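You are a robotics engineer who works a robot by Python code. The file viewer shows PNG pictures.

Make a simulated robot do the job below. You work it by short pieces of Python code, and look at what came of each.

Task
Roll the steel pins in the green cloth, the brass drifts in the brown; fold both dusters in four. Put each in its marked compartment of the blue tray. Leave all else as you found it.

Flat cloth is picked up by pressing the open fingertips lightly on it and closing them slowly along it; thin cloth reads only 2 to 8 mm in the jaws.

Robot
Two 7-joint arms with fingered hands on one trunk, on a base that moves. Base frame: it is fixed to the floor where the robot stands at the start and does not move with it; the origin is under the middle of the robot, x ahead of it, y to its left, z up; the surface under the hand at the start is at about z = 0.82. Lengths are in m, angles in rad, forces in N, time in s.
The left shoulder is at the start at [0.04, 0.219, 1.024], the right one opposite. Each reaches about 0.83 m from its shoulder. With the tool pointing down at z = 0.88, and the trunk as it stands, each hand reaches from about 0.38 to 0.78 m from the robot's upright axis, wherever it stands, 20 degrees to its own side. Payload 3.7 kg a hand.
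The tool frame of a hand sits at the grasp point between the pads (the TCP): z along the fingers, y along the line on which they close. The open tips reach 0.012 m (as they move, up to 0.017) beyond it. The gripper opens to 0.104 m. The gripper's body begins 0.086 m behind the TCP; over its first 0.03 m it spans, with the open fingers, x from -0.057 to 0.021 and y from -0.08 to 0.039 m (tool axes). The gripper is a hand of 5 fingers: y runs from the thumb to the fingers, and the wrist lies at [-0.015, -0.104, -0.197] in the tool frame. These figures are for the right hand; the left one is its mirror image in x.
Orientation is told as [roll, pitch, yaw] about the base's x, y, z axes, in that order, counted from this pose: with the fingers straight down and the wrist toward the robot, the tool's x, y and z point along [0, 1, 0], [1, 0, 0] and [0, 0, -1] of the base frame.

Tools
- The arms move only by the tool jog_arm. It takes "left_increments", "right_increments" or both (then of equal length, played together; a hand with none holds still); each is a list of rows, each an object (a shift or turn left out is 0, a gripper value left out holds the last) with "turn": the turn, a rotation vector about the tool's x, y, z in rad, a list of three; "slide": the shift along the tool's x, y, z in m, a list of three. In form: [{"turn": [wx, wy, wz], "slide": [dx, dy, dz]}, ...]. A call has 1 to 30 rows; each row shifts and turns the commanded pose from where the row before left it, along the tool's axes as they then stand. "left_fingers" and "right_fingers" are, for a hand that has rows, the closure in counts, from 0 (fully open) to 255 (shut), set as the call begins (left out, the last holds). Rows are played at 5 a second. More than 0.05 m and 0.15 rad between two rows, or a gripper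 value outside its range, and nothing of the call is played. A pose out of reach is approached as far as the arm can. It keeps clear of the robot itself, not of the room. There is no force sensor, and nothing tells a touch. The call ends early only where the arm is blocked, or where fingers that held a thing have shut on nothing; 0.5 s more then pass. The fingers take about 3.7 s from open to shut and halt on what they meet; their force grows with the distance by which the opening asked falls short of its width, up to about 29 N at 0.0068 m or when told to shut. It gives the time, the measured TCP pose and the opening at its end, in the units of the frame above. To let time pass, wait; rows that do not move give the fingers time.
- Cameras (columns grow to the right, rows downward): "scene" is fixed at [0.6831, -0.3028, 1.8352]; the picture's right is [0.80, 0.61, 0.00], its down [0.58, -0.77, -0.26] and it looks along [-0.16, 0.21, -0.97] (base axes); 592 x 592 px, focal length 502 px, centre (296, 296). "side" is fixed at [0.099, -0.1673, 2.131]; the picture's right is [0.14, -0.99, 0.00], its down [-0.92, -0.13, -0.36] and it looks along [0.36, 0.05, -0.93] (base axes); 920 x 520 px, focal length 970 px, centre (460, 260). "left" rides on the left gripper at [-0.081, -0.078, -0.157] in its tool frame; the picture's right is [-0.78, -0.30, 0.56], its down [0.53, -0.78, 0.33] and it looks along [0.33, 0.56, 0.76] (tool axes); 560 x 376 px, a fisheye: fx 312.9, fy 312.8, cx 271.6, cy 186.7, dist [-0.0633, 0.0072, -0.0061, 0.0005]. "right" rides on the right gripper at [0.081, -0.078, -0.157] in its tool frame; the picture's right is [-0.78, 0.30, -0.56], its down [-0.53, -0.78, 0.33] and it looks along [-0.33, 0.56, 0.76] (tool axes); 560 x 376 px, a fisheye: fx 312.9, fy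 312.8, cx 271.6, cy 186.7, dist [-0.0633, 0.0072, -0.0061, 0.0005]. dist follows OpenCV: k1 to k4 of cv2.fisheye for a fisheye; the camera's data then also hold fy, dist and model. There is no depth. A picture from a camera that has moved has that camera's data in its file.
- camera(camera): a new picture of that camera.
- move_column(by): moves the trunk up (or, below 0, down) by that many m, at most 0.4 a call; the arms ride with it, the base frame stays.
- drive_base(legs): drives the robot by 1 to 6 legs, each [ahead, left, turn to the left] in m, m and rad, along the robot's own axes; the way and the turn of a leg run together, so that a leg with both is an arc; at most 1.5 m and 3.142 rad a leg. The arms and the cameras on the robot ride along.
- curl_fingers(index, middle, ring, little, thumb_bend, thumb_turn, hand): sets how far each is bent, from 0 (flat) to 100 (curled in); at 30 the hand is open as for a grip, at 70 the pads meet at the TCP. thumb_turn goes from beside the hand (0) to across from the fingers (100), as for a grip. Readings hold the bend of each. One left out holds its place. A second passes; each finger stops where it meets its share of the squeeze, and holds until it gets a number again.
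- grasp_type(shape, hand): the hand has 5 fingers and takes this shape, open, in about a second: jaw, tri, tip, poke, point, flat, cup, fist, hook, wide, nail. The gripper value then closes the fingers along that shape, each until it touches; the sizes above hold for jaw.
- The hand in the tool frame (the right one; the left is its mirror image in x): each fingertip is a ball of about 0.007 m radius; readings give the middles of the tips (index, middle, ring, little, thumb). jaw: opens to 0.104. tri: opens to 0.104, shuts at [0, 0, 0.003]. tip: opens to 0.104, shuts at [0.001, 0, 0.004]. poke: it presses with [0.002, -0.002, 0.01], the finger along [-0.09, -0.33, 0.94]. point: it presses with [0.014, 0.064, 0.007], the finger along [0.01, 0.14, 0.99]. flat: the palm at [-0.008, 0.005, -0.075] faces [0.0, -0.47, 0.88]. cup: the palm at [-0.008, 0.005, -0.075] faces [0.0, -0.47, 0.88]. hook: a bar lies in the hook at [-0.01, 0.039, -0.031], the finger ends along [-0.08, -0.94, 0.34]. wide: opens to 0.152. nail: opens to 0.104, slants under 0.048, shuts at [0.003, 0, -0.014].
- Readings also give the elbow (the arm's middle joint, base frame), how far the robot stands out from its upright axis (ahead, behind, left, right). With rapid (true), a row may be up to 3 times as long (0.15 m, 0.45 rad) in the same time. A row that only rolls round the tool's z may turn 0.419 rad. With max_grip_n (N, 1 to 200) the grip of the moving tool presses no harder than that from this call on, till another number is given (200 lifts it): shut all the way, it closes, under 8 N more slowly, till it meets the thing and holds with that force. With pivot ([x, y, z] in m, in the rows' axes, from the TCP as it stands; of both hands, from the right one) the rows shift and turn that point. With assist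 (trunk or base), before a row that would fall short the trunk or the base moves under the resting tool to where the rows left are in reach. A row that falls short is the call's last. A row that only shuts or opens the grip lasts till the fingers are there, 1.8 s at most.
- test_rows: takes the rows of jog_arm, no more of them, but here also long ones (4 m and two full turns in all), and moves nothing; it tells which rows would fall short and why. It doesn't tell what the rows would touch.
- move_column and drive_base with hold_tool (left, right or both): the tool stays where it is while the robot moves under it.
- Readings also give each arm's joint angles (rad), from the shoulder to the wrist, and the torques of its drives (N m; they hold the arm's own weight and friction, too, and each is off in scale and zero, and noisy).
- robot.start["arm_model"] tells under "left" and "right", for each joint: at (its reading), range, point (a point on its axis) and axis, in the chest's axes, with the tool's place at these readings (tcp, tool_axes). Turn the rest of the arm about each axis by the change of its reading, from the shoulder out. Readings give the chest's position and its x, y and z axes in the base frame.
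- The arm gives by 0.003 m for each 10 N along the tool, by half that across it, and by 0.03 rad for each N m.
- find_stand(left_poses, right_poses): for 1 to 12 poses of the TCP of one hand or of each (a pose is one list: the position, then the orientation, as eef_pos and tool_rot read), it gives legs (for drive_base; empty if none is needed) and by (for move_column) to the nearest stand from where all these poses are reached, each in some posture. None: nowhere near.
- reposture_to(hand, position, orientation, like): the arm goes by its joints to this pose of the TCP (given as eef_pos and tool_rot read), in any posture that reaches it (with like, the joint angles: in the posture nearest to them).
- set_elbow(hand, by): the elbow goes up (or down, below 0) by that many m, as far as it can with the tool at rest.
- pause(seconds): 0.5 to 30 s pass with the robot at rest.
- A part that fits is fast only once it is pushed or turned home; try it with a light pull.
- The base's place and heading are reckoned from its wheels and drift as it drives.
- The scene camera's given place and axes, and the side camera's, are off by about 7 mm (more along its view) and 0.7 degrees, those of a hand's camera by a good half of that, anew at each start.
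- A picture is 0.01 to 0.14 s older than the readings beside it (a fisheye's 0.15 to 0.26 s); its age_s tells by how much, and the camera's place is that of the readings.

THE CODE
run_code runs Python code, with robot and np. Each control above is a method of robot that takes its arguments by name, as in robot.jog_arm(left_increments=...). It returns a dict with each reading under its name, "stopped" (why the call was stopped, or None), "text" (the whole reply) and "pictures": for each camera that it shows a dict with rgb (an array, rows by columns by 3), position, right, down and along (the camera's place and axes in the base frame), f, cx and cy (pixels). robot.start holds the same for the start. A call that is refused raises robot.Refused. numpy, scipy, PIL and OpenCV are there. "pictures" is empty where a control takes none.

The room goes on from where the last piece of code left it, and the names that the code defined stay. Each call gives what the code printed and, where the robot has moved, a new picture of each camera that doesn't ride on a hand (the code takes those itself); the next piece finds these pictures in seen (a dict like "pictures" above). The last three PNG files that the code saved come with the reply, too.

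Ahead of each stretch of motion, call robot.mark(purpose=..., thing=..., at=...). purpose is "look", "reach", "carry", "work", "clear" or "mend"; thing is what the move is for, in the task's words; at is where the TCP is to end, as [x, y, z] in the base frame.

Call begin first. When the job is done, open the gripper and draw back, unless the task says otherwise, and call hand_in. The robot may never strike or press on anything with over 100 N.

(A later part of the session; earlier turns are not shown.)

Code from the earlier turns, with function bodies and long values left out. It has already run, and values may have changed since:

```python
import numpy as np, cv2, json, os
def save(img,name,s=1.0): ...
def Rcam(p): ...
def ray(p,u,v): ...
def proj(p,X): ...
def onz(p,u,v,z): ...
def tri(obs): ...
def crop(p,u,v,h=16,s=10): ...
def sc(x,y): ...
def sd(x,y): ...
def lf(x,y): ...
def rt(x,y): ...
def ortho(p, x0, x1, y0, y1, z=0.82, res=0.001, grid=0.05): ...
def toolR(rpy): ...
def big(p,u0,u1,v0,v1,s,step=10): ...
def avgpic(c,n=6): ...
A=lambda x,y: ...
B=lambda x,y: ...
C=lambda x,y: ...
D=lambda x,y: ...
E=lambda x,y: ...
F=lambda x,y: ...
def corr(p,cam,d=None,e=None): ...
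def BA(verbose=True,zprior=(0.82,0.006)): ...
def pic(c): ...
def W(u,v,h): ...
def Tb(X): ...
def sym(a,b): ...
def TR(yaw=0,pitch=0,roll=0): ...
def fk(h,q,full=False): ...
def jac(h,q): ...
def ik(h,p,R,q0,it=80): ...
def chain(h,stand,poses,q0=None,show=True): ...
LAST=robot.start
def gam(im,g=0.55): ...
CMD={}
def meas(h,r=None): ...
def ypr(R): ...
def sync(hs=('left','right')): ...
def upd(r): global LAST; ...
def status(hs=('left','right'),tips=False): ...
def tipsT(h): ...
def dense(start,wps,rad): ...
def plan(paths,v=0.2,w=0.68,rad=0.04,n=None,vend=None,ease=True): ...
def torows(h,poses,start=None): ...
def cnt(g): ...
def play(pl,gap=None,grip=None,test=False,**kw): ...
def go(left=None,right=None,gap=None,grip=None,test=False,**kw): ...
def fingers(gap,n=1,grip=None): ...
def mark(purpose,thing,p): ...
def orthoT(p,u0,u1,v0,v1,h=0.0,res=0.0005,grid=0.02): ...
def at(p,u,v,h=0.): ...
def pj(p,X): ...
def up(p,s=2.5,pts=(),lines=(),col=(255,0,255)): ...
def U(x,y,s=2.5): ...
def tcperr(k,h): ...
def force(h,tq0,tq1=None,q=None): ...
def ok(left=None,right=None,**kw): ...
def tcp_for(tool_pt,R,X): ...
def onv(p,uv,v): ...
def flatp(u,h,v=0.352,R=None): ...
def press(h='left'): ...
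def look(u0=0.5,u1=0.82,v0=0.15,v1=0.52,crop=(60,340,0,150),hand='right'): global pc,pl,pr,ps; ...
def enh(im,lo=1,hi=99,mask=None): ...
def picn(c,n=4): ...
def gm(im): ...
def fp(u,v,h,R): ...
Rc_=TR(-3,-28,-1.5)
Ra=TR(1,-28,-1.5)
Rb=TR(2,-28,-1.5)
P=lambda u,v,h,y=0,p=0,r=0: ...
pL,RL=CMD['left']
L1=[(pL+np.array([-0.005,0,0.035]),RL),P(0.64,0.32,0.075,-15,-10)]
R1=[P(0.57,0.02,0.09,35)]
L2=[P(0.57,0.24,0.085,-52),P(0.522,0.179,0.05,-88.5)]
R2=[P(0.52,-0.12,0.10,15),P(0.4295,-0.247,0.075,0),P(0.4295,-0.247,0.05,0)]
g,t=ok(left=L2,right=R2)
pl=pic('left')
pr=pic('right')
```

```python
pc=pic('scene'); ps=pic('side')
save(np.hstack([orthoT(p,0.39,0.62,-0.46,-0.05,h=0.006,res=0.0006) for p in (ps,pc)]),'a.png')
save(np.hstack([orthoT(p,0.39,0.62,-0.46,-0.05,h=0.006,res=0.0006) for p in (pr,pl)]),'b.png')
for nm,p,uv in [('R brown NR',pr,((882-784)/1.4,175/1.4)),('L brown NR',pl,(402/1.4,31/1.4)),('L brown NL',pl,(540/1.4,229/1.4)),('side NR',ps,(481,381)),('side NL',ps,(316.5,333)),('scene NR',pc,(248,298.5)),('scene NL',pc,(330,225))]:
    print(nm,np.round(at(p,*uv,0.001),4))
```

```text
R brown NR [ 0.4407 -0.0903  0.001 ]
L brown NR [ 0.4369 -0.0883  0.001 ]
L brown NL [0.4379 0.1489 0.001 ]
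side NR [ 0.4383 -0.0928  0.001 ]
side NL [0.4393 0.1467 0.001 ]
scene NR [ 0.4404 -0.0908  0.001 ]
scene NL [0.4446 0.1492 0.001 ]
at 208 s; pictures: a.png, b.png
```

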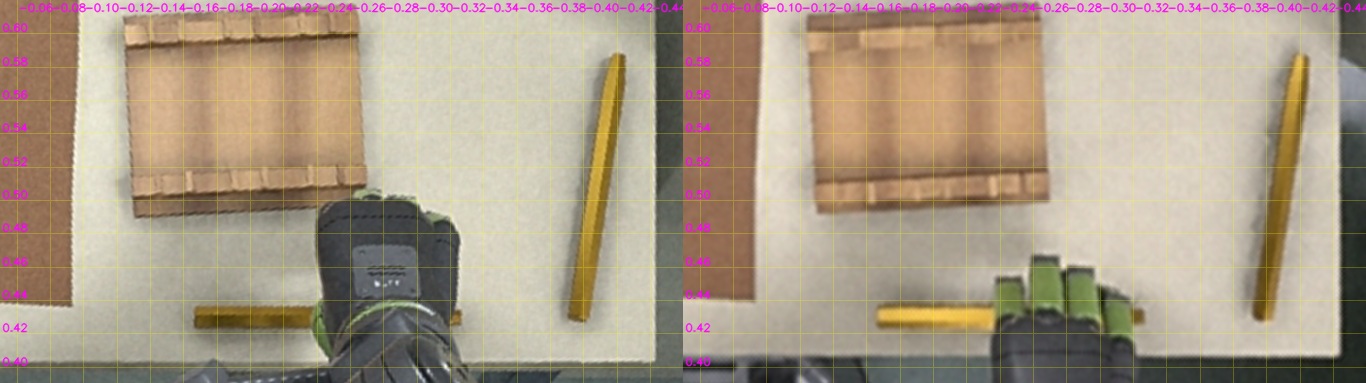

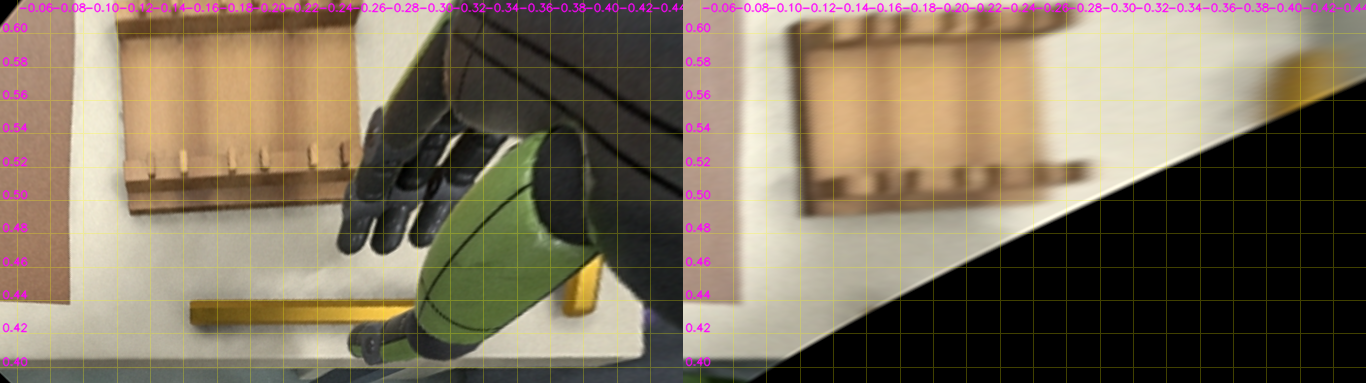

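```python
mark('reach','brass drifts',(0.4315,-0.243,0.014))
go(left=[P(0.519,0.178,0.03,-88.7),P(0.519,0.178,0.013,-88.7)],right=[P(0.432,-0.242,0.03,-0.3),P(0.432,-0.242,0.0142,-0.3)],v=0.08,vend=0.03,rad=0.01)
status(tips=True)
r=fingers({'left':0.0,'right':0.0},n=3,grip=12)
print(r['stopped'] if r else None)
status(tips=True)
pl=pic('left'); pr=pic('right')
save(np.hstack([pl['rgb'][120:376,130:450],pr['rgb'][120:376,110:430]]),'c.png',2.2)
```

```text
t 208.8 base [0.065 0.122] head 0.0 chest z 1.089
  left [0.5179 0.1782 0.013 ] [-89.    0.2   0.1] meas-cmd mm [-1.1  0.2  0. ] gap 0.035 bend [57.0, 57.0, 57.0, 57.0, 56.0, 100.0] 
      elbow [0.37 0.52 0.29] q [1.649, 0.639, -1.869, 1.684, 2.04, -0.785, -0.747] tq [18.6, -0.97, 6.84, 2.68, -0.18, 0.77, -0.16]
      tips [[0.5122, 0.1544, 0.0085], [0.5293, 0.1544, 0.0088], [0.5449, 0.1539, 0.0122], [0.5613, 0.1514, 0.0248], [0.5176, 0.204, 0.0095]]
  right [ 0.4318 -0.2423  0.0147] [-0.3 -0.4  0.2] meas-cmd mm [-0.2 -0.3  0.5] gap 0.0326 bend [57.0, 57.0, 57.0, 57.0, 58.0, 100.0] 
      elbow [ 0.09 -0.41  0.28] q [1.21, 1.686, -1.468, 2.318, -2.218, 0.873, -2.257] tq [3.79, 4.71, 4.98, 0.49, -0.27, -0.25, 0.0]
      tips [[0.4544, -0.2362, 0.0109], [0.4562, -0.2535, 0.0115], [0.4567, -0.2696, 0.0139], [0.4587, -0.2859, 0.0259], [0.4066, -0.242, 0.0118]]
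Traceback (most recent call last):
  File "code75", line 5, in <module>
    print(r['stopped'] if r else None)
          ~^^^^^^^^^^^
TypeError: 'bool' object is not subscriptable
at 211 s; pictures: scene, side
```

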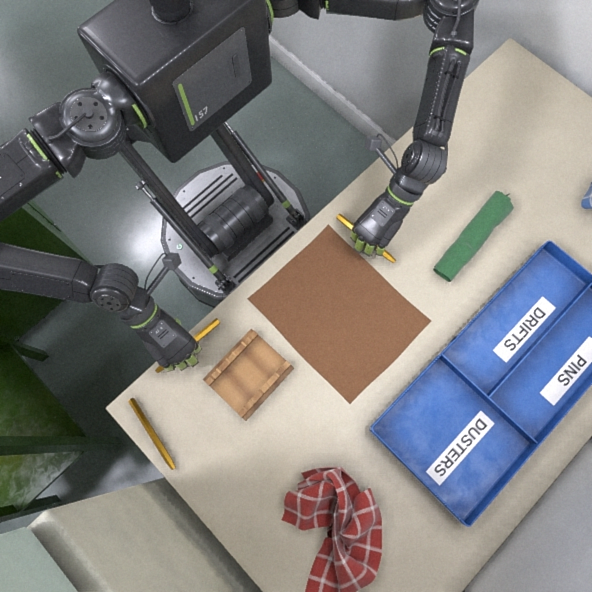

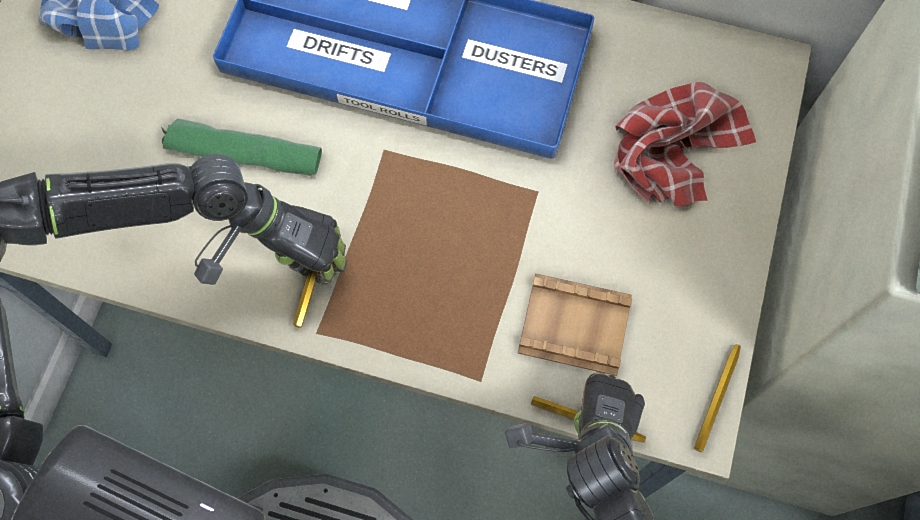

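```python
status(tips=True)
pl=pic('left'); pr=pic('right')
save(np.hstack([pl['rgb'][120:376,130:450],pr['rgb'][120:376,110:430]]),'c.png',2.2)
save(np.hstack([orthoT(pl,0.42,0.63,0.12,0.24,h=0.006,res=0.0003,grid=0.01)]),'a.png')
save(np.hstack([orthoT(pr,0.38,0.50,-0.32,-0.14,h=0.006,res=0.0003,grid=0.01)]),'b.png')
```

```text
t 210.8 base [0.065 0.122] head 0.0 chest z 1.089
  left [0.5175 0.1786 0.0131] [-89.    0.3   0.2] meas-cmd mm [-1.5  0.6  0.1] gap 0.0074 bend [69.0, 68.0, 70.0, 71.0, 65.0, 100.0] 
      elbow [0.37 0.52 0.28] q [1.651, 0.639, -1.869, 1.686, 2.037, -0.785, -0.745] tq [19.29, -0.77, 6.43, 2.82, -0.12, 0.68, -0.15]
      tips [[0.5111, 0.1693, 0.0088], [0.529, 0.1696, 0.0089], [0.5457, 0.1727, 0.0129], [0.5602, 0.1742, 0.0252], [0.5181, 0.1939, 0.01]]
  right [ 0.4317 -0.2422  0.0148] [-0.1 -0.3  0.1] meas-cmd mm [-0.3 -0.2  0.6] gap 0.0074 bend [68.0, 69.0, 70.0, 71.0, 64.0, 100.0] 
      elbow [ 0.09 -0.41  0.28] q [1.21, 1.684, -1.468, 2.318, -2.215, 0.876, -2.258] tq [3.49, 4.55, 4.85, 0.53, -0.18, -0.21, 0.03]
      tips [[0.4409, -0.2366, 0.0107], [0.4407, -0.2538, 0.0122], [0.437, -0.2706, 0.0135], [0.4367, -0.2858, 0.0272], [0.4163, -0.2428, 0.0118]]
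at 211 s; pictures: c.png, a.png, b.png
```

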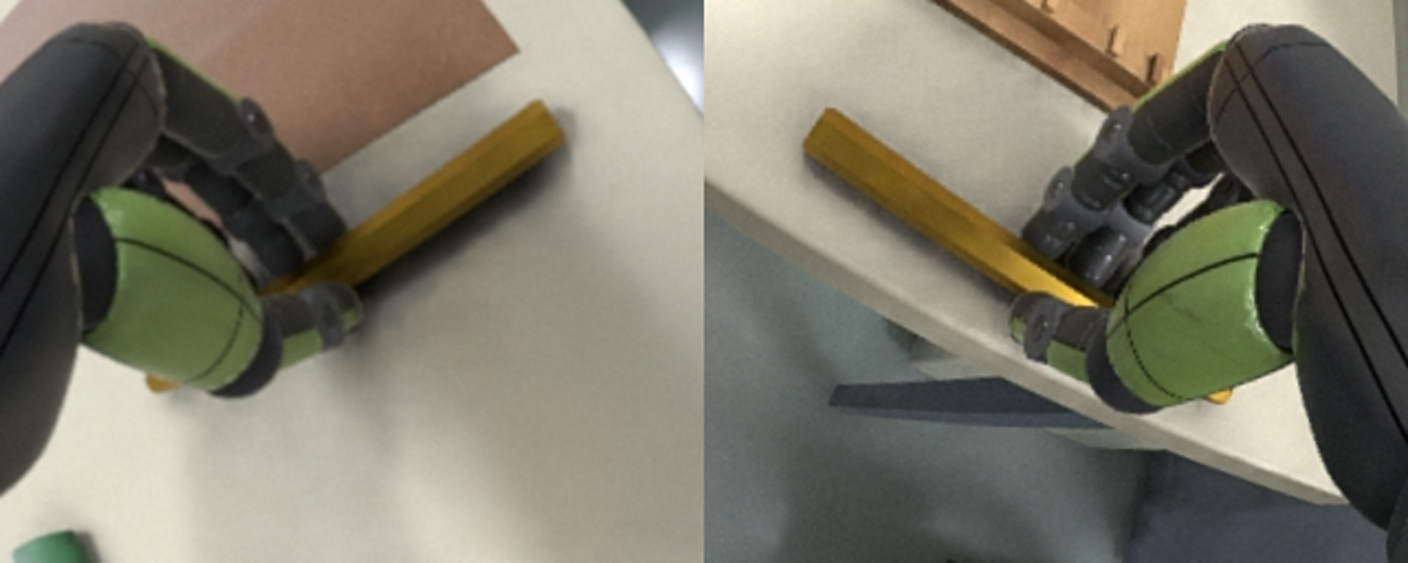

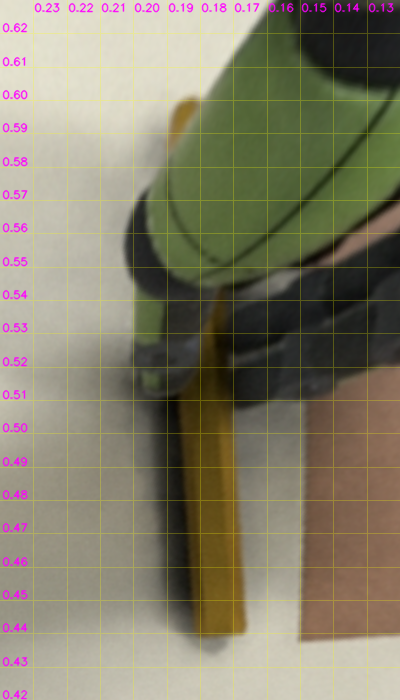

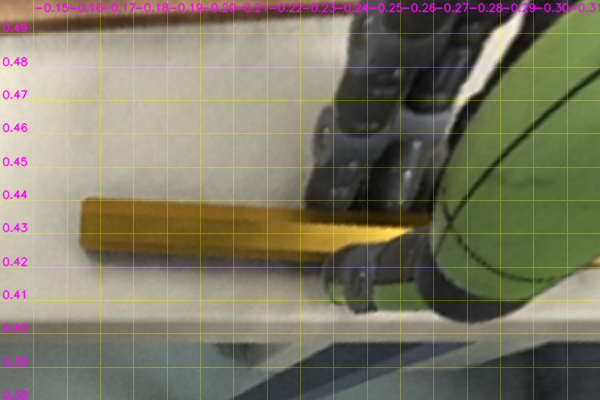

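```python
mark('carry','brass drifts',(0.5545,0.030,0.0152))
L1=[P(0.519,0.180,0.045,-88),P(0.53,0.24,0.06,-50)]
R1=[P(0.432,-0.242,0.065,0),P(0.48,-0.13,0.085,2),P(0.5545,0.030,0.06,3.4),P(0.5545,0.030,0.03,3.4)]
g,t=ok(left=L1,right=R1,v=0.16); print(g)
if g: go(left=L1,right=R1,v=0.16,vend=0.05,rad=0.03)
status(tips=True)
pl=pic('left'); pr=pic('right')
save(np.hstack([pl['rgb'],pr['rgb']]),'c.png',1.4)
save(np.hstack([orthoT(pr,0.42,0.60,-0.08,0.17,h=0.0215,res=0.0003,grid=0.01)]),'b.png')
```

```text
True
STOPPED: stopped in row 5 (right hand): the held thing left the tool; the commanded pose is now the measured one
t: 212.3
left_eef_pos: [0.5409, 0.1188, 0.8659]
left_tool_rot: [-0.004, 0.0, -1.564]
left_finger_gap: 0.0
left_shape: jaw
left_bend: [70.0, 71.0, 71.0, 71.0, 70.0, 100.0]
left_fingertips: [[-0.006, 0.0015, 0.0038], [0.0115, 0.0029, 0.0031], [0.0262, 0.0048, 0.001], [0.0427, 0.0051, -0.012], [0.0003, -0.0081, 0.0029]]
left_joint angles: [1.735, 0.709, -1.873, 1.761, 2.0, -0.778, -0.572]
left_joint torques: [20.23, -0.73, 8.22, 2.53, 0.06, 0.75, -0.22]
left_elbow: [0.4229, 0.4799, 1.1249]
right_eef_pos: [0.4403, -0.2225, 0.8985]
right_tool_rot: [0.0, 0.003, -0.117]
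right_finger_gap: 0.0
right_shape: jaw
right_bend: [70.0, 71.0, 71.0, 71.0, 70.0, 100.0]
right_fingertips: [[0.0059, 0.0016, 0.003
t 212.3 base [0.065 0.122] head 0.0 chest z 1.089
  left [0.5189 0.1934 0.0459] [-81.6   0.   -0.2] meas-cmd mm [0. 0. 0.] gap 0.0 bend [70.0, 71.0, 71.0, 71.0, 70.0, 100.0] 
      elbow [0.35 0.53 0.3 ] q [1.735, 0.709, -1.873, 1.761, 2.0, -0.778, -0.572] tq [20.23, -0.73, 8.22, 2.53, 0.06, 0.75, -0.22]
      tips [[0.5132, 0.191, 0.0421], [0.5307, 0.1922, 0.0428], [0.5456, 0.1925, 0.0448], [0.562, 0.1946, 0.0577], [0.518, 0.2014, 0.043]]
  right [ 0.4671 -0.1586  0.0785] [1.3 0.2 0. ] meas-cmd mm [0. 0. 0.] gap 0.0 bend [70.0, 71.0, 71.0, 71.0, 70.0, 100.0] 
      elbow [ 0.18 -0.4   0.26] q [1.433, 1.382, -1.388, 2.347, -2.091, 1.253, -2.129] tq [8.41, 2.07, 6.25, -0.13, -0.53, -0.47, -0.01]
      tips [[0.4686, -0.1527, 0.0747], [0.4698, -0.1694, 0.0751], [0.4712, -0.1863, 0.0786], [0.4746, -0.2021, 0.0902], [0.4592, -0.1592, 0.075]]
at 212 s; pictures: scene, side, c.png, b.png
```

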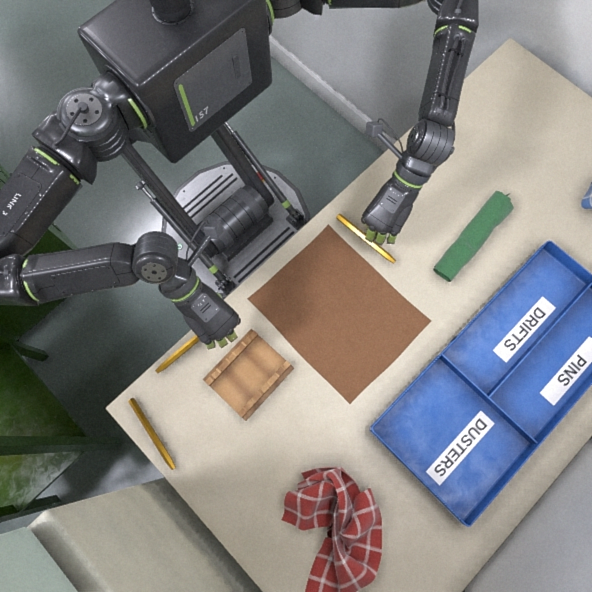

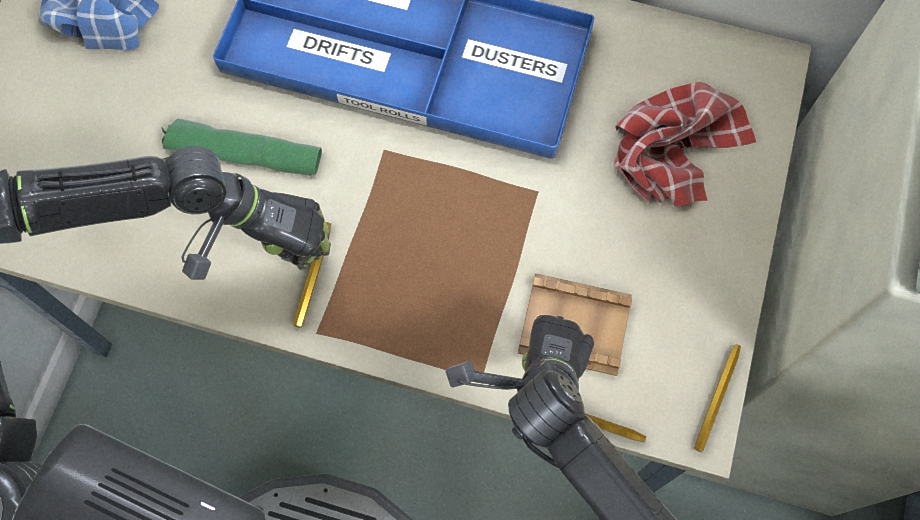

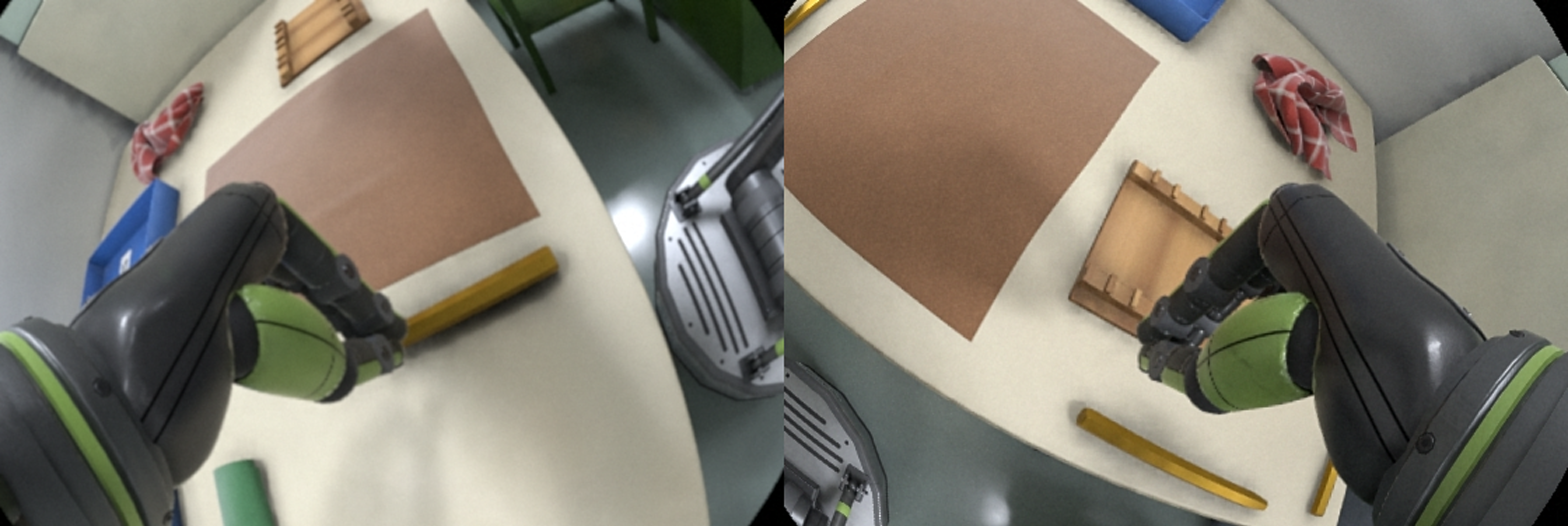

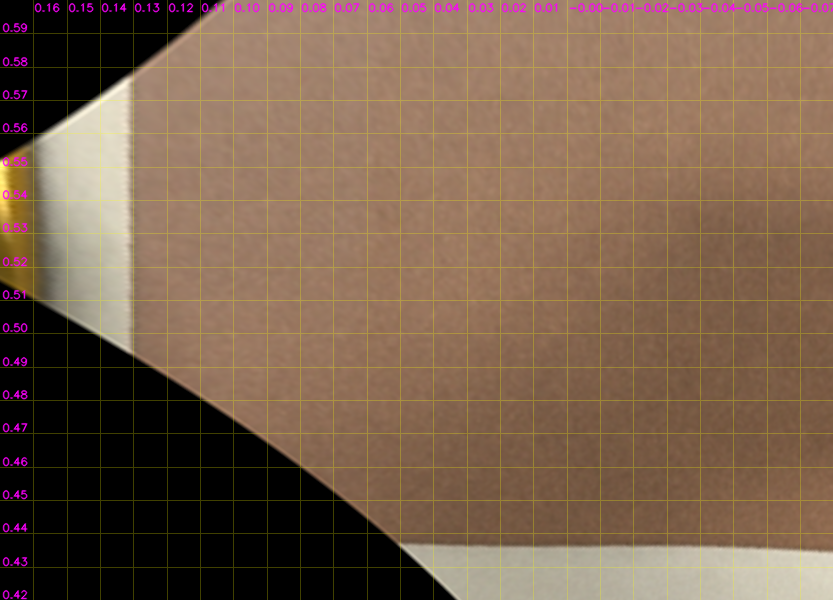

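```python
pc=pic('scene'); ps=pic('side')
save(np.hstack([orthoT(p,0.39,0.47,-0.35,-0.15,h=0.006,res=0.0003,grid=0.01) for p in (pr,)]+[orthoT(pc,0.39,0.47,-0.35,-0.15,h=0.006,res=0.0003,grid=0.01)]),'a.png')
save(np.hstack([orthoT(p,0.42,0.62,0.13,0.22,h=0.006,res=0.0003,grid=0.01) for p in (pl,pc,ps)]),'b.png')
save(big(pr,190,360,270,376,6,0),'c.png')
```

```text
at 214 s; pictures: a.png, b.png, c.png
```

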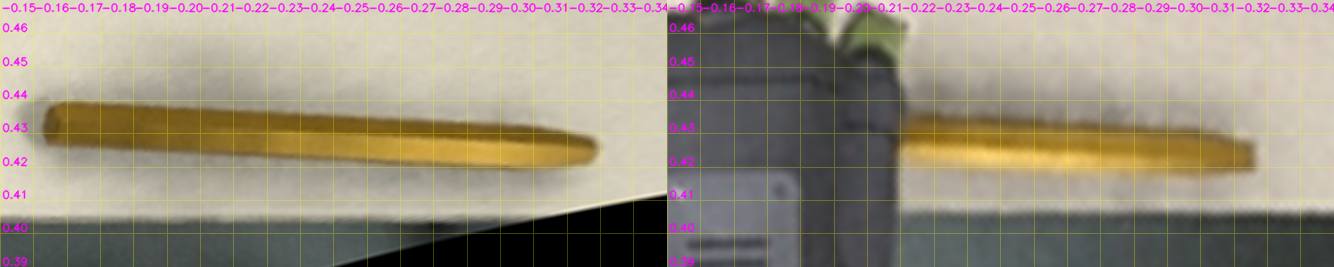

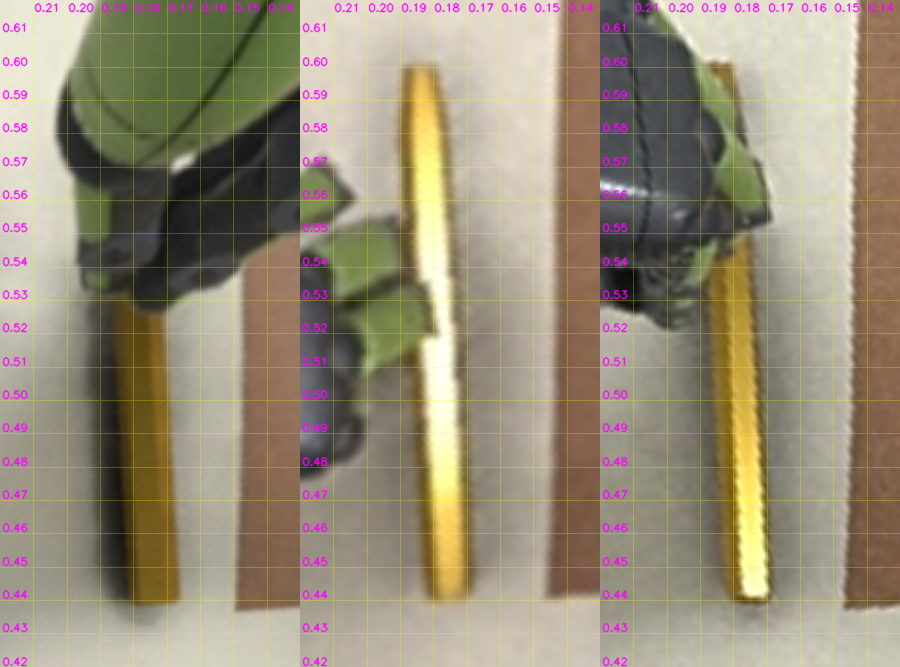

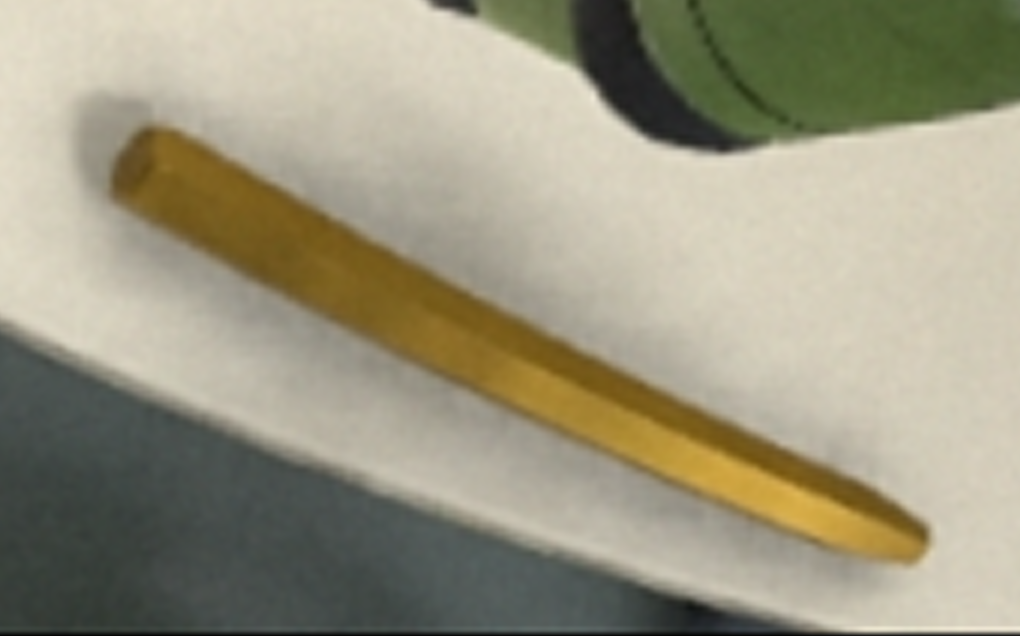

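```python
mark('mend','brass drifts',(0.430,-0.241,0.0105))
L1=[P(0.516,0.178,0.04,-86.8,-2)]; R1=[P(0.437,-0.225,0.065,-2,-2),P(0.430,-0.241,0.04,-2.8,-2)]
go(left=L1,right=R1,gap={'left':0.028,'right':0.028},v=0.15,rad=0.02)
upd(robot.grasp_type(shape='tri',hand='left')); upd(robot.grasp_type(shape='tri',hand='right'))
status(tips=True)
```

```text
t 216.9 base [0.065 0.122] head 0.0 chest z 1.089
  left [0.5165 0.178  0.0399] [-86.8  -2.    0.2] meas-cmd mm [ 0.5 -0.  -0.1] gap 0.103 bend [31.0, 30.0, 95.0, 96.0, 30.0, 97.0] 
      elbow [0.36 0.53 0.29] q [1.674, 0.681, -1.826, 1.728, 2.042, -0.794, -0.695] tq [19.95, -2.22, 7.7, 2.27, -0.13, 0.8, -0.14]
      tips [[0.5115, 0.121, 0.0381], [0.5283, 0.1198, 0.0387], [0.5405, 0.1885, 0.0961], [0.5529, 0.1897, 0.1017], [0.5127, 0.2374, 0.0352]]
  right [ 0.4298 -0.2407  0.0403] [-2.5 -2.1  0. ] meas-cmd mm [-0.2  0.3  0.3] gap 0.0962 bend [31.0, 30.0, 94.0, 93.0, 34.0, 98.0] 
      elbow [ 0.08 -0.41  0.28] q [1.3, 1.714, -1.47, 2.372, -2.197, 0.948, -2.222] tq [4.73, 3.65, 6.19, 0.18, -0.51, -0.49, 0.03]
      tips [[0.4889, -0.2346, 0.0398], [0.4872, -0.2518, 0.039], [0.4183, -0.265, 0.0932], [0.4175, -0.2767, 0.0971], [0.3712, -0.2378, 0.0359]]
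at 217 s; pictures: scene, side
```

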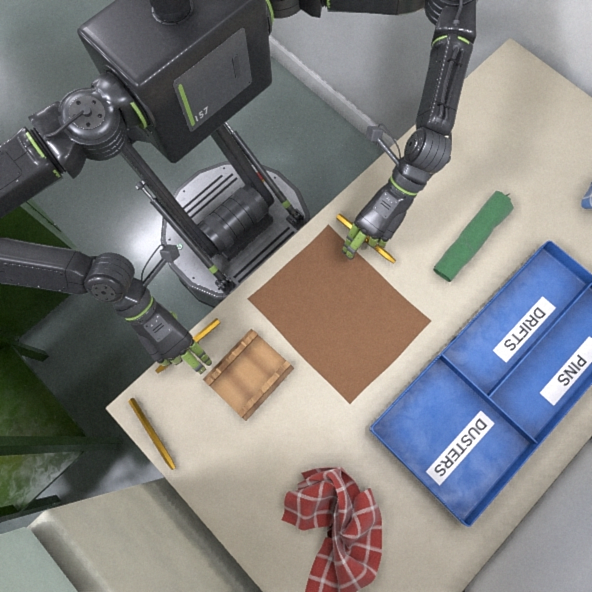

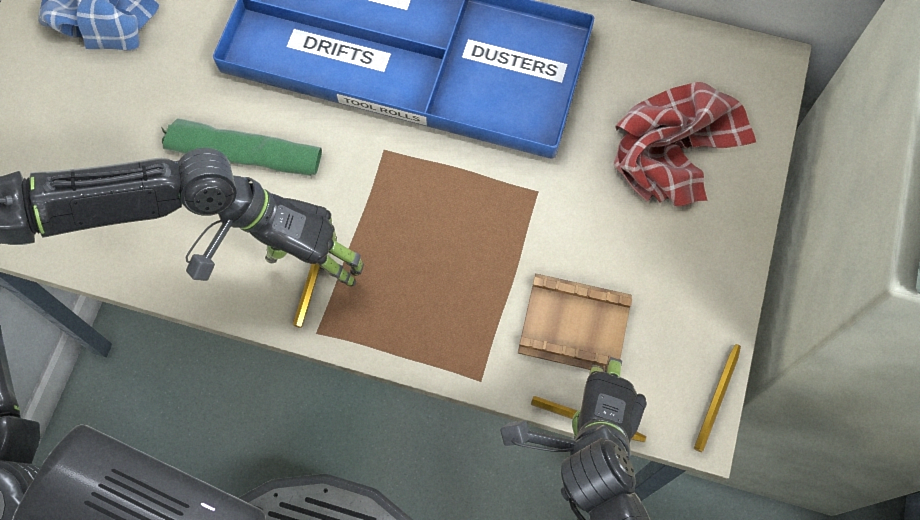

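```python
go(left=[P(0.516,0.178,0.024,-86.8,-2)],right=[P(0.430,-0.241,0.024,-2.8,-2)],gap={'left':0.026,'right':0.026},n=14)
status(tips=True)
tqL=np.array(LAST['left_joint torques']); tqR=np.array(LAST['right_joint torques'])
go(left=[P(0.516,0.178,0.0100,-86.8,-2)],right=[P(0.430,-0.241,0.0105,-2.8,-2)],v=0.03)
status(tips=True)
print(np.round(force('left',tqL),1),np.round(force('right',tqR),1))
pl=pic('left'); pr=pic('right')
save(np.hstack([pl['rgb'][160:330,180:400],pr['rgb'][160:330,160:380]]),'c.png',3.2)
```

```text
t 223.5 base [0.065 0.122] head 0.0 chest z 1.089
  left [0.5165 0.1776 0.0246] [-86.8  -2.    0.2] meas-cmd mm [ 0.5 -0.4  0.6] gap 0.025 bend [60.0, 60.0, 95.0, 96.0, 60.0, 100.0] 
      elbow [0.36 0.53 0.28] q [1.642, 0.677, -1.831, 1.719, 2.023, -0.771, -0.703] tq [20.37, -1.09, 7.48, 2.64, 0.05, 0.77, -0.19]
      tips [[0.5097, 0.1565, 0.0204], [0.5264, 0.1587, 0.0212], [0.5406, 0.1881, 0.0808], [0.553, 0.1893, 0.0864], [0.516, 0.1984, 0.0211]]
  right [ 0.4306 -0.2419  0.0246] [-2.5 -2.2  0. ] meas-cmd mm [ 0.6 -0.9  0.6] gap 0.0252 bend [60.0, 60.0, 95.0, 96.0, 60.0, 100.0] 
      elbow [ 0.08 -0.41  0.28] q [1.269, 1.703, -1.503, 2.358, -2.262, 0.908, -2.189] tq [4.6, 3.58, 6.15, 0.24, -0.47, -0.42, 0.03]
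      tips [[0.4516, -0.2352, 0.0216], [0.4497, -0.252, 0.0213], [0.4205, -0.2658, 0.0805], [0.4182, -0.277, 0.0859], [0.41, -0.2407, 0.0214]]
t 224.5 base [0.065 0.122] head 0.0 chest z 1.089
  left [0.5156 0.1778 0.0137] [-86.8  -2.    0.3] meas-cmd mm [-0.4 -0.2  3.7] gap 0.0252 bend [60.0, 60.0, 95.0, 96.0, 60.0, 100.0] 
      elbow [0.36 0.52 0.28] q [1.618, 0.672, -1.834, 1.712, 2.005, -0.756, -0.71] tq [16.79, -1.67, 4.94, 2.53, -0.26, 0.38, -0.11]
      tips [[0.5088, 0.1567, 0.0095], [0.5255, 0.1588, 0.0103], [0.5396, 0.1883, 0.0699], [0.552, 0.1895, 0.0756], [0.5151, 0.1985, 0.0102]]
  right [ 0.4298 -0.2405  0.0147] [-2.5 -2.2  0. ] meas-cmd mm [-0.2  0.5  4.2] gap 0.0259 bend [60.0, 60.0, 95.0, 96.0, 59.0, 100.0] 
      elbow [ 0.08 -0.41  0.28] q [1.246, 1.691, -1.524, 2.349, -2.307, 0.885, -2.159] tq [2.44, 2.78, 3.79, -0.14, -0.04, 0.05, -0.09]
      tips [[0.4508, -0.2338, 0.0117], [0.4489, -0.2506, 0.0114], [0.4197, -0.2644, 0.0706], [0.4174, -0.2756, 0.076], [0.4093, -0.2411, 0.0105]]
[-0.6  1.8  8.4] [-1.3 -0.5  7.8]
at 224 s; pictures: scene, side, c.png
```

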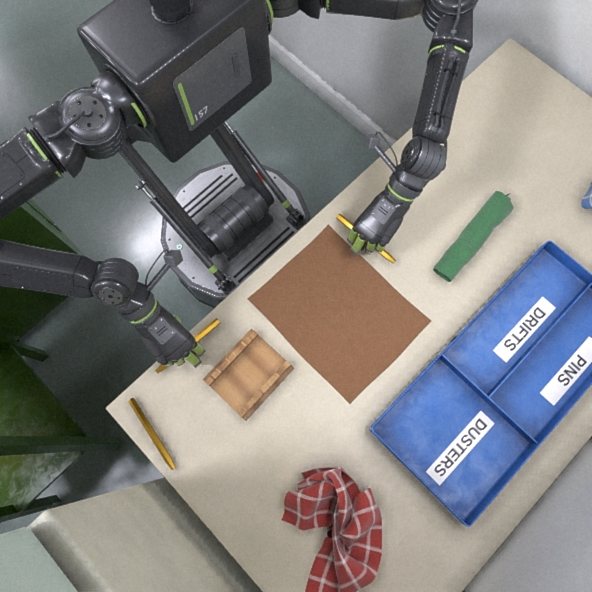

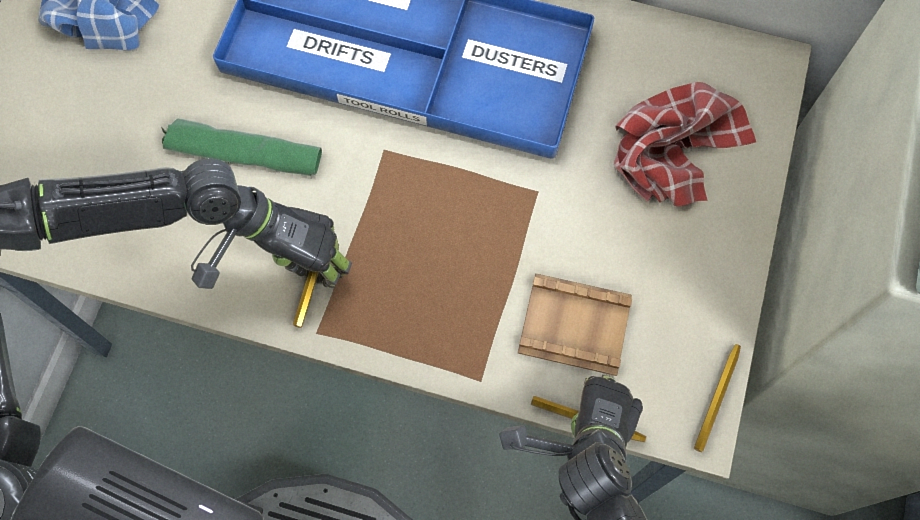

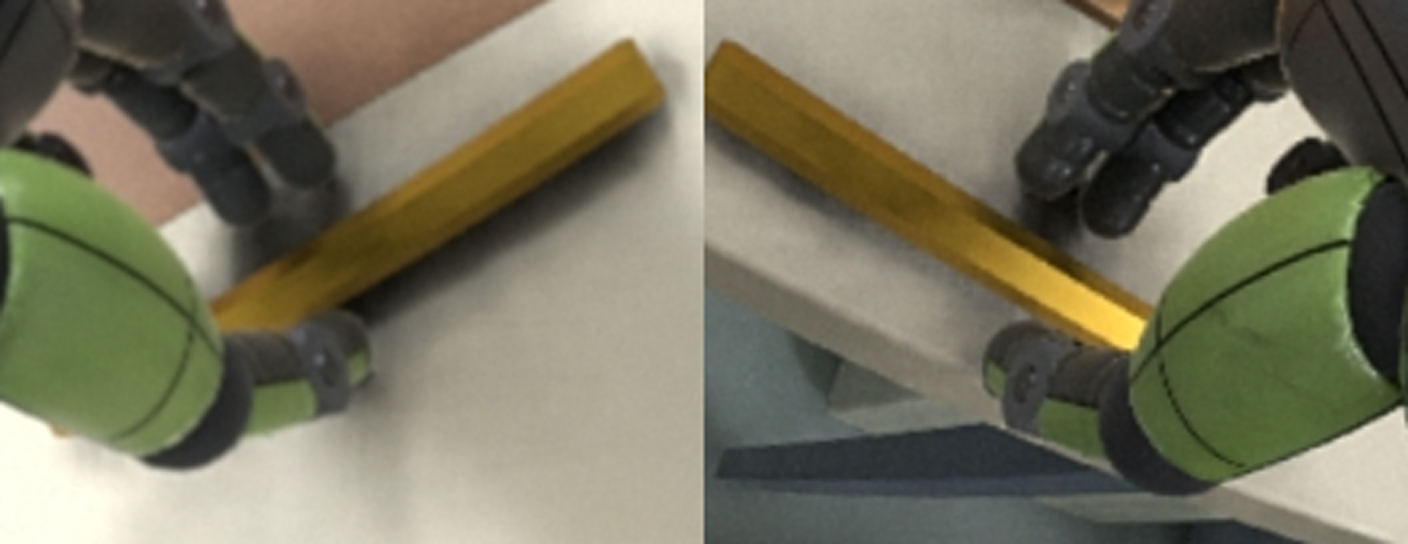

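```python
go(left=[P(0.516,0.178,0.0115,-86.8,-2)],right=[P(0.430,-0.241,0.0125,-2.8,-2)],gap={'left':0.0,'right':0.0},grip=10,n=8)
status(tips=True)
mark('carry','brass drifts',(0.430,-0.241,0.026))
r_=go(left=[P(0.516,0.178,0.026,-86.8,-2)],right=[P(0.430,-0.241,0.026,-2.8,-2)],n=3)
status(tips=True)
pl=pic('left'); pr=pic('right')
save(np.hstack([pl['rgb'][150:340,170:420],pr['rgb'][150:340,140:390]]),'c.png',2.8)
```

```text
t 227.2 base [0.065 0.122] head 0.0 chest z 1.089
  left [0.5159 0.1779 0.0139] [-86.8  -2.    0.3] meas-cmd mm [-0.1 -0.1  2.4] gap 0.0053 bend [69.0, 70.0, 98.0, 99.0, 65.0, 100.0] 
      elbow [0.36 0.52 0.28] q [1.616, 0.674, -1.833, 1.712, 2.007, -0.757, -0.71] tq [17.6, -1.16, 5.54, 2.48, -0.23, 0.62, -0.21]
      tips [[0.5069, 0.1697, 0.0097], [0.5256, 0.1703, 0.0106], [0.54, 0.1876, 0.0738], [0.551, 0.1893, 0.0793], [0.5162, 0.1939, 0.0102]]
  right [ 0.4296 -0.2401  0.0156] [-3.  -2.   0.1] meas-cmd mm [-0.4  0.9  3.1] gap 0.005 bend [69.0, 70.0, 98.0, 100.0, 68.0, 100.0] 
      elbow [ 0.08 -0.41  0.28] q [1.246, 1.693, -1.52, 2.353, -2.306, 0.894, -2.152] tq [2.83, 3.97, 4.18, -0.07, -0.32, -0.13, -0.03]
      tips [[0.4376, -0.2315, 0.012], [0.4367, -0.2491, 0.0128], [0.4201, -0.2644, 0.075], [0.4187, -0.2756, 0.0809], [0.4157, -0.2408, 0.0106]]
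t 228.3 base [0.065 0.122] head 0.0 chest z 1.089
  left [0.5156 0.1778 0.0256] [-86.8  -2.    0.2] meas-cmd mm [-0.4 -0.2 -0.4] gap 0.0024 bend [71.0, 71.0, 99.0, 100.0, 68.0, 100.0] 
      elbow [0.36 0.53 0.28] q [1.651, 0.677, -1.84, 1.724, 2.028, -0.768, -0.705] tq [19.2, -1.11, 8.19, 2.12, -0.07, 0.77, -0.18]
      tips [[0.5066, 0.174, 0.0228], [0.5239, 0.1736, 0.0232], [0.5402, 0.1869, 0.087], [0.5523, 0.1884, 0.092], [0.5153, 0.1847, 0.0242]]
  right [ 0.4305 -0.2411  0.0258] [-3.  -1.9 -0. ] meas-cmd mm [ 0.5 -0.1 -0.2] gap 0.0024 bend [71.0, 71.0, 99.0, 100.0, 72.0, 100.0] 
      elbow [ 0.08 -0.41  0.28] q [1.264, 1.7, -1.491, 2.36, -2.258, 0.92, -2.18] tq [4.94, 3.64, 6.27, -0.05, -0.6, -0.34, 0.09]
      tips [[0.4341, -0.2333, 0.0228], [0.4359, -0.2501, 0.0245], [0.4213, -0.2651, 0.0866], [0.4193, -0.2768, 0.0927], [0.4254, -0.2407, 0.0232]]
at 228 s; pictures: scene, side, c.png
```

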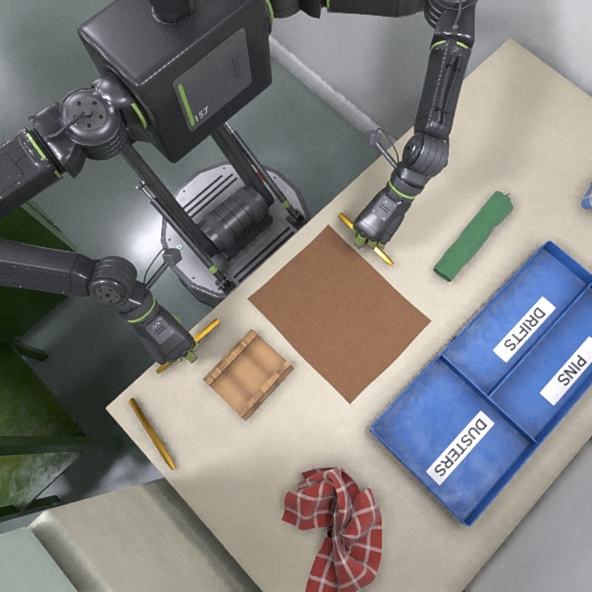

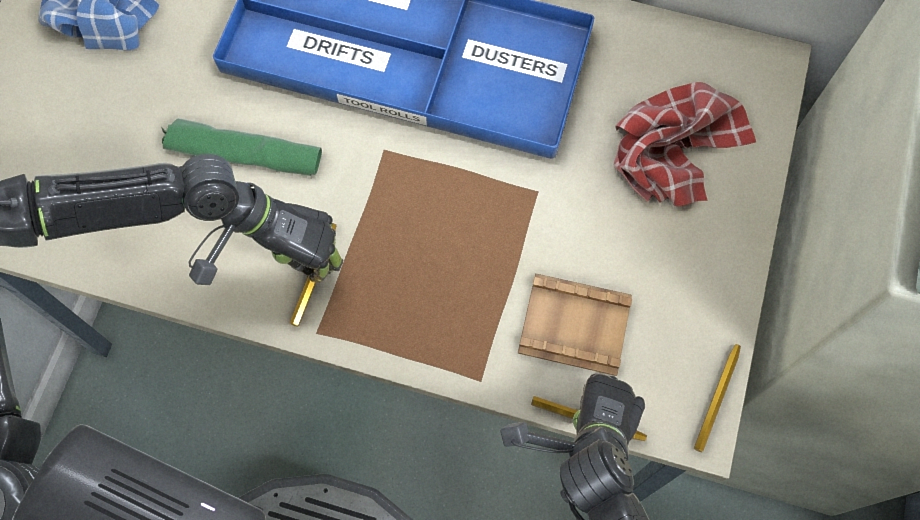

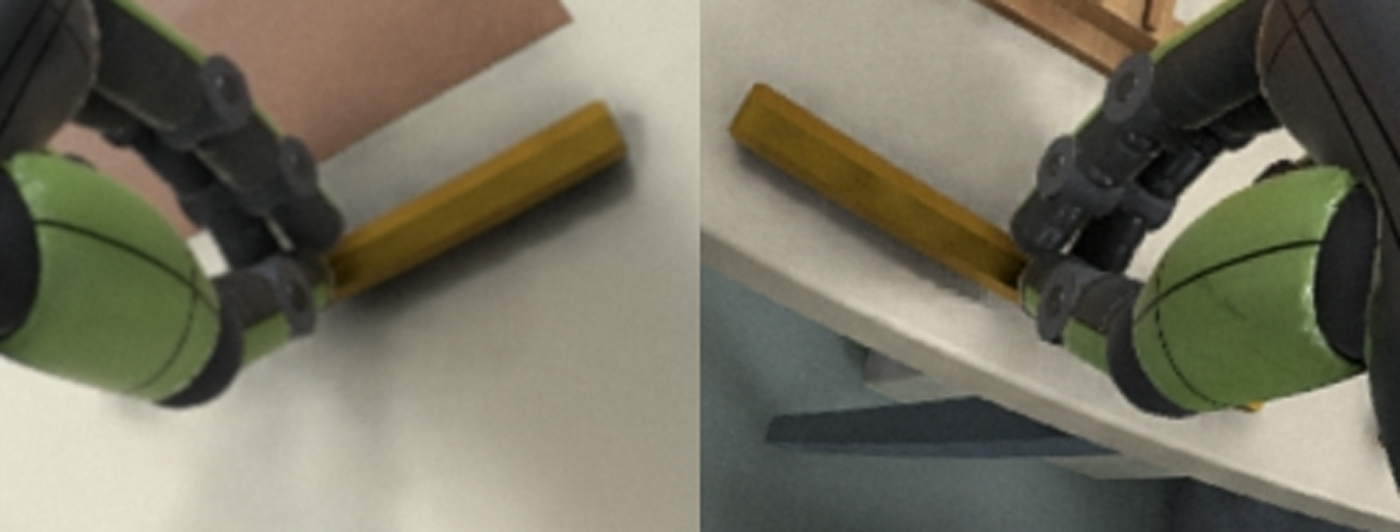

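```python
mark('mend','brass drifts',(0.429,-0.243,0.04))
go(left=[P(0.516,0.178,0.04,-89,0)],right=[P(0.428,-0.242,0.042,-1.5,0)],v=0.08)
upd(robot.grasp_type(shape='nail',hand='left')); upd(robot.grasp_type(shape='nail',hand='right'))
status(tips=True)
pl=pic('left'); pr=pic('right'); pc=pic('scene'); ps=pic('side')
save(np.hstack([orthoT(p,0.39,0.47,-0.35,-0.15,h=0.006,res=0.0003,grid=0.01) for p in (pr,pc)]),'a.png')
save(np.hstack([orthoT(p,0.42,0.62,0.13,0.22,h=0.006,res=0.0003,grid=0.01) for p in (pl,pc,ps)]),'b.png')
```

```text
STOPPED: stopped in row 1 (left hand): the held thing left the tool; the commanded pose is now the measured one
t: 229.0
left_eef_pos: [0.5358, 0.1038, 0.8532]
left_tool_rot: [0.004, -0.021, -1.674]
left_finger_gap: 0.0
left_shape: tri
left_bend: [70.0, 71.0, 97.0, 98.0, 70.0, 100.0]
left_fingertips: [[-0.0088, 0.0021, 0.0045], [0.0088, 0.0016, 0.003], [0.0248, -0.0063, -0.0576], [0.0365, -0.0081, -0.0645], [-0.0001, -0.0047, 0.0013]]
left_joint angles: [1.663, 0.67, -1.829, 1.716, 2.039, -0.801, -0.71]
left_joint torques: [19.22, -2.45, 7.64, 2.36, -0.06, 0.85, -0.16]
left_elbow: [0.431, 0.468, 1.109]
right_eef_pos: [0.3912, -0.299, 0.8542]
right_tool_rot: [0.002, -0.021, -0.175]
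right_finger_gap: 0.0
right_shape: tri
right_bend: [71.0, 71.0, 97.0, 98.0, 70.0, 100.0]
right_fingertips: [[0.009, 0.0037
t 230.8 base [0.065 0.122] head 0.0 chest z 1.089
  left [0.5159 0.1778 0.0328] [-87.9  -1.2   0.1] meas-cmd mm [-0.1 -0.  -0.4] gap 0.1001 bend [33.0, 93.0, 95.0, 96.0, 33.0, 97.0] 
      elbow [0.36 0.52 0.29] q [1.663, 0.668, -1.829, 1.716, 2.039, -0.801, -0.71] tq [19.81, -1.45, 7.4, 2.54, 0.0, 0.85, -0.05]
      tips [[0.5181, 0.1233, 0.0297], [0.5239, 0.1838, 0.0798], [0.5403, 0.1871, 0.0885], [0.5518, 0.1879, 0.0941], [0.5135, 0.2369, 0.0295]]
  right [ 0.4293 -0.2415  0.034 ] [-2.  -1.2  0.1] meas-cmd mm [ 0.1 -0.2 -0.2] gap 0.0979 bend [32.0, 92.0, 95.0, 97.0, 32.0, 97.0] 
      elbow [ 0.08 -0.41  0.28] q [1.274, 1.707, -1.461, 2.356, -2.187, 0.934, -2.239] tq [4.82, 3.66, 6.36, 0.15, -0.49, -0.48, 0.03]
      tips [[0.4859, -0.2428, 0.0324], [0.4241, -0.2512, 0.0785], [0.4196, -0.2664, 0.0903], [0.4185, -0.2782, 0.0955], [0.3722, -0.2396, 0.0306]]
at 231 s; pictures: scene, side, a.png, b.png
```

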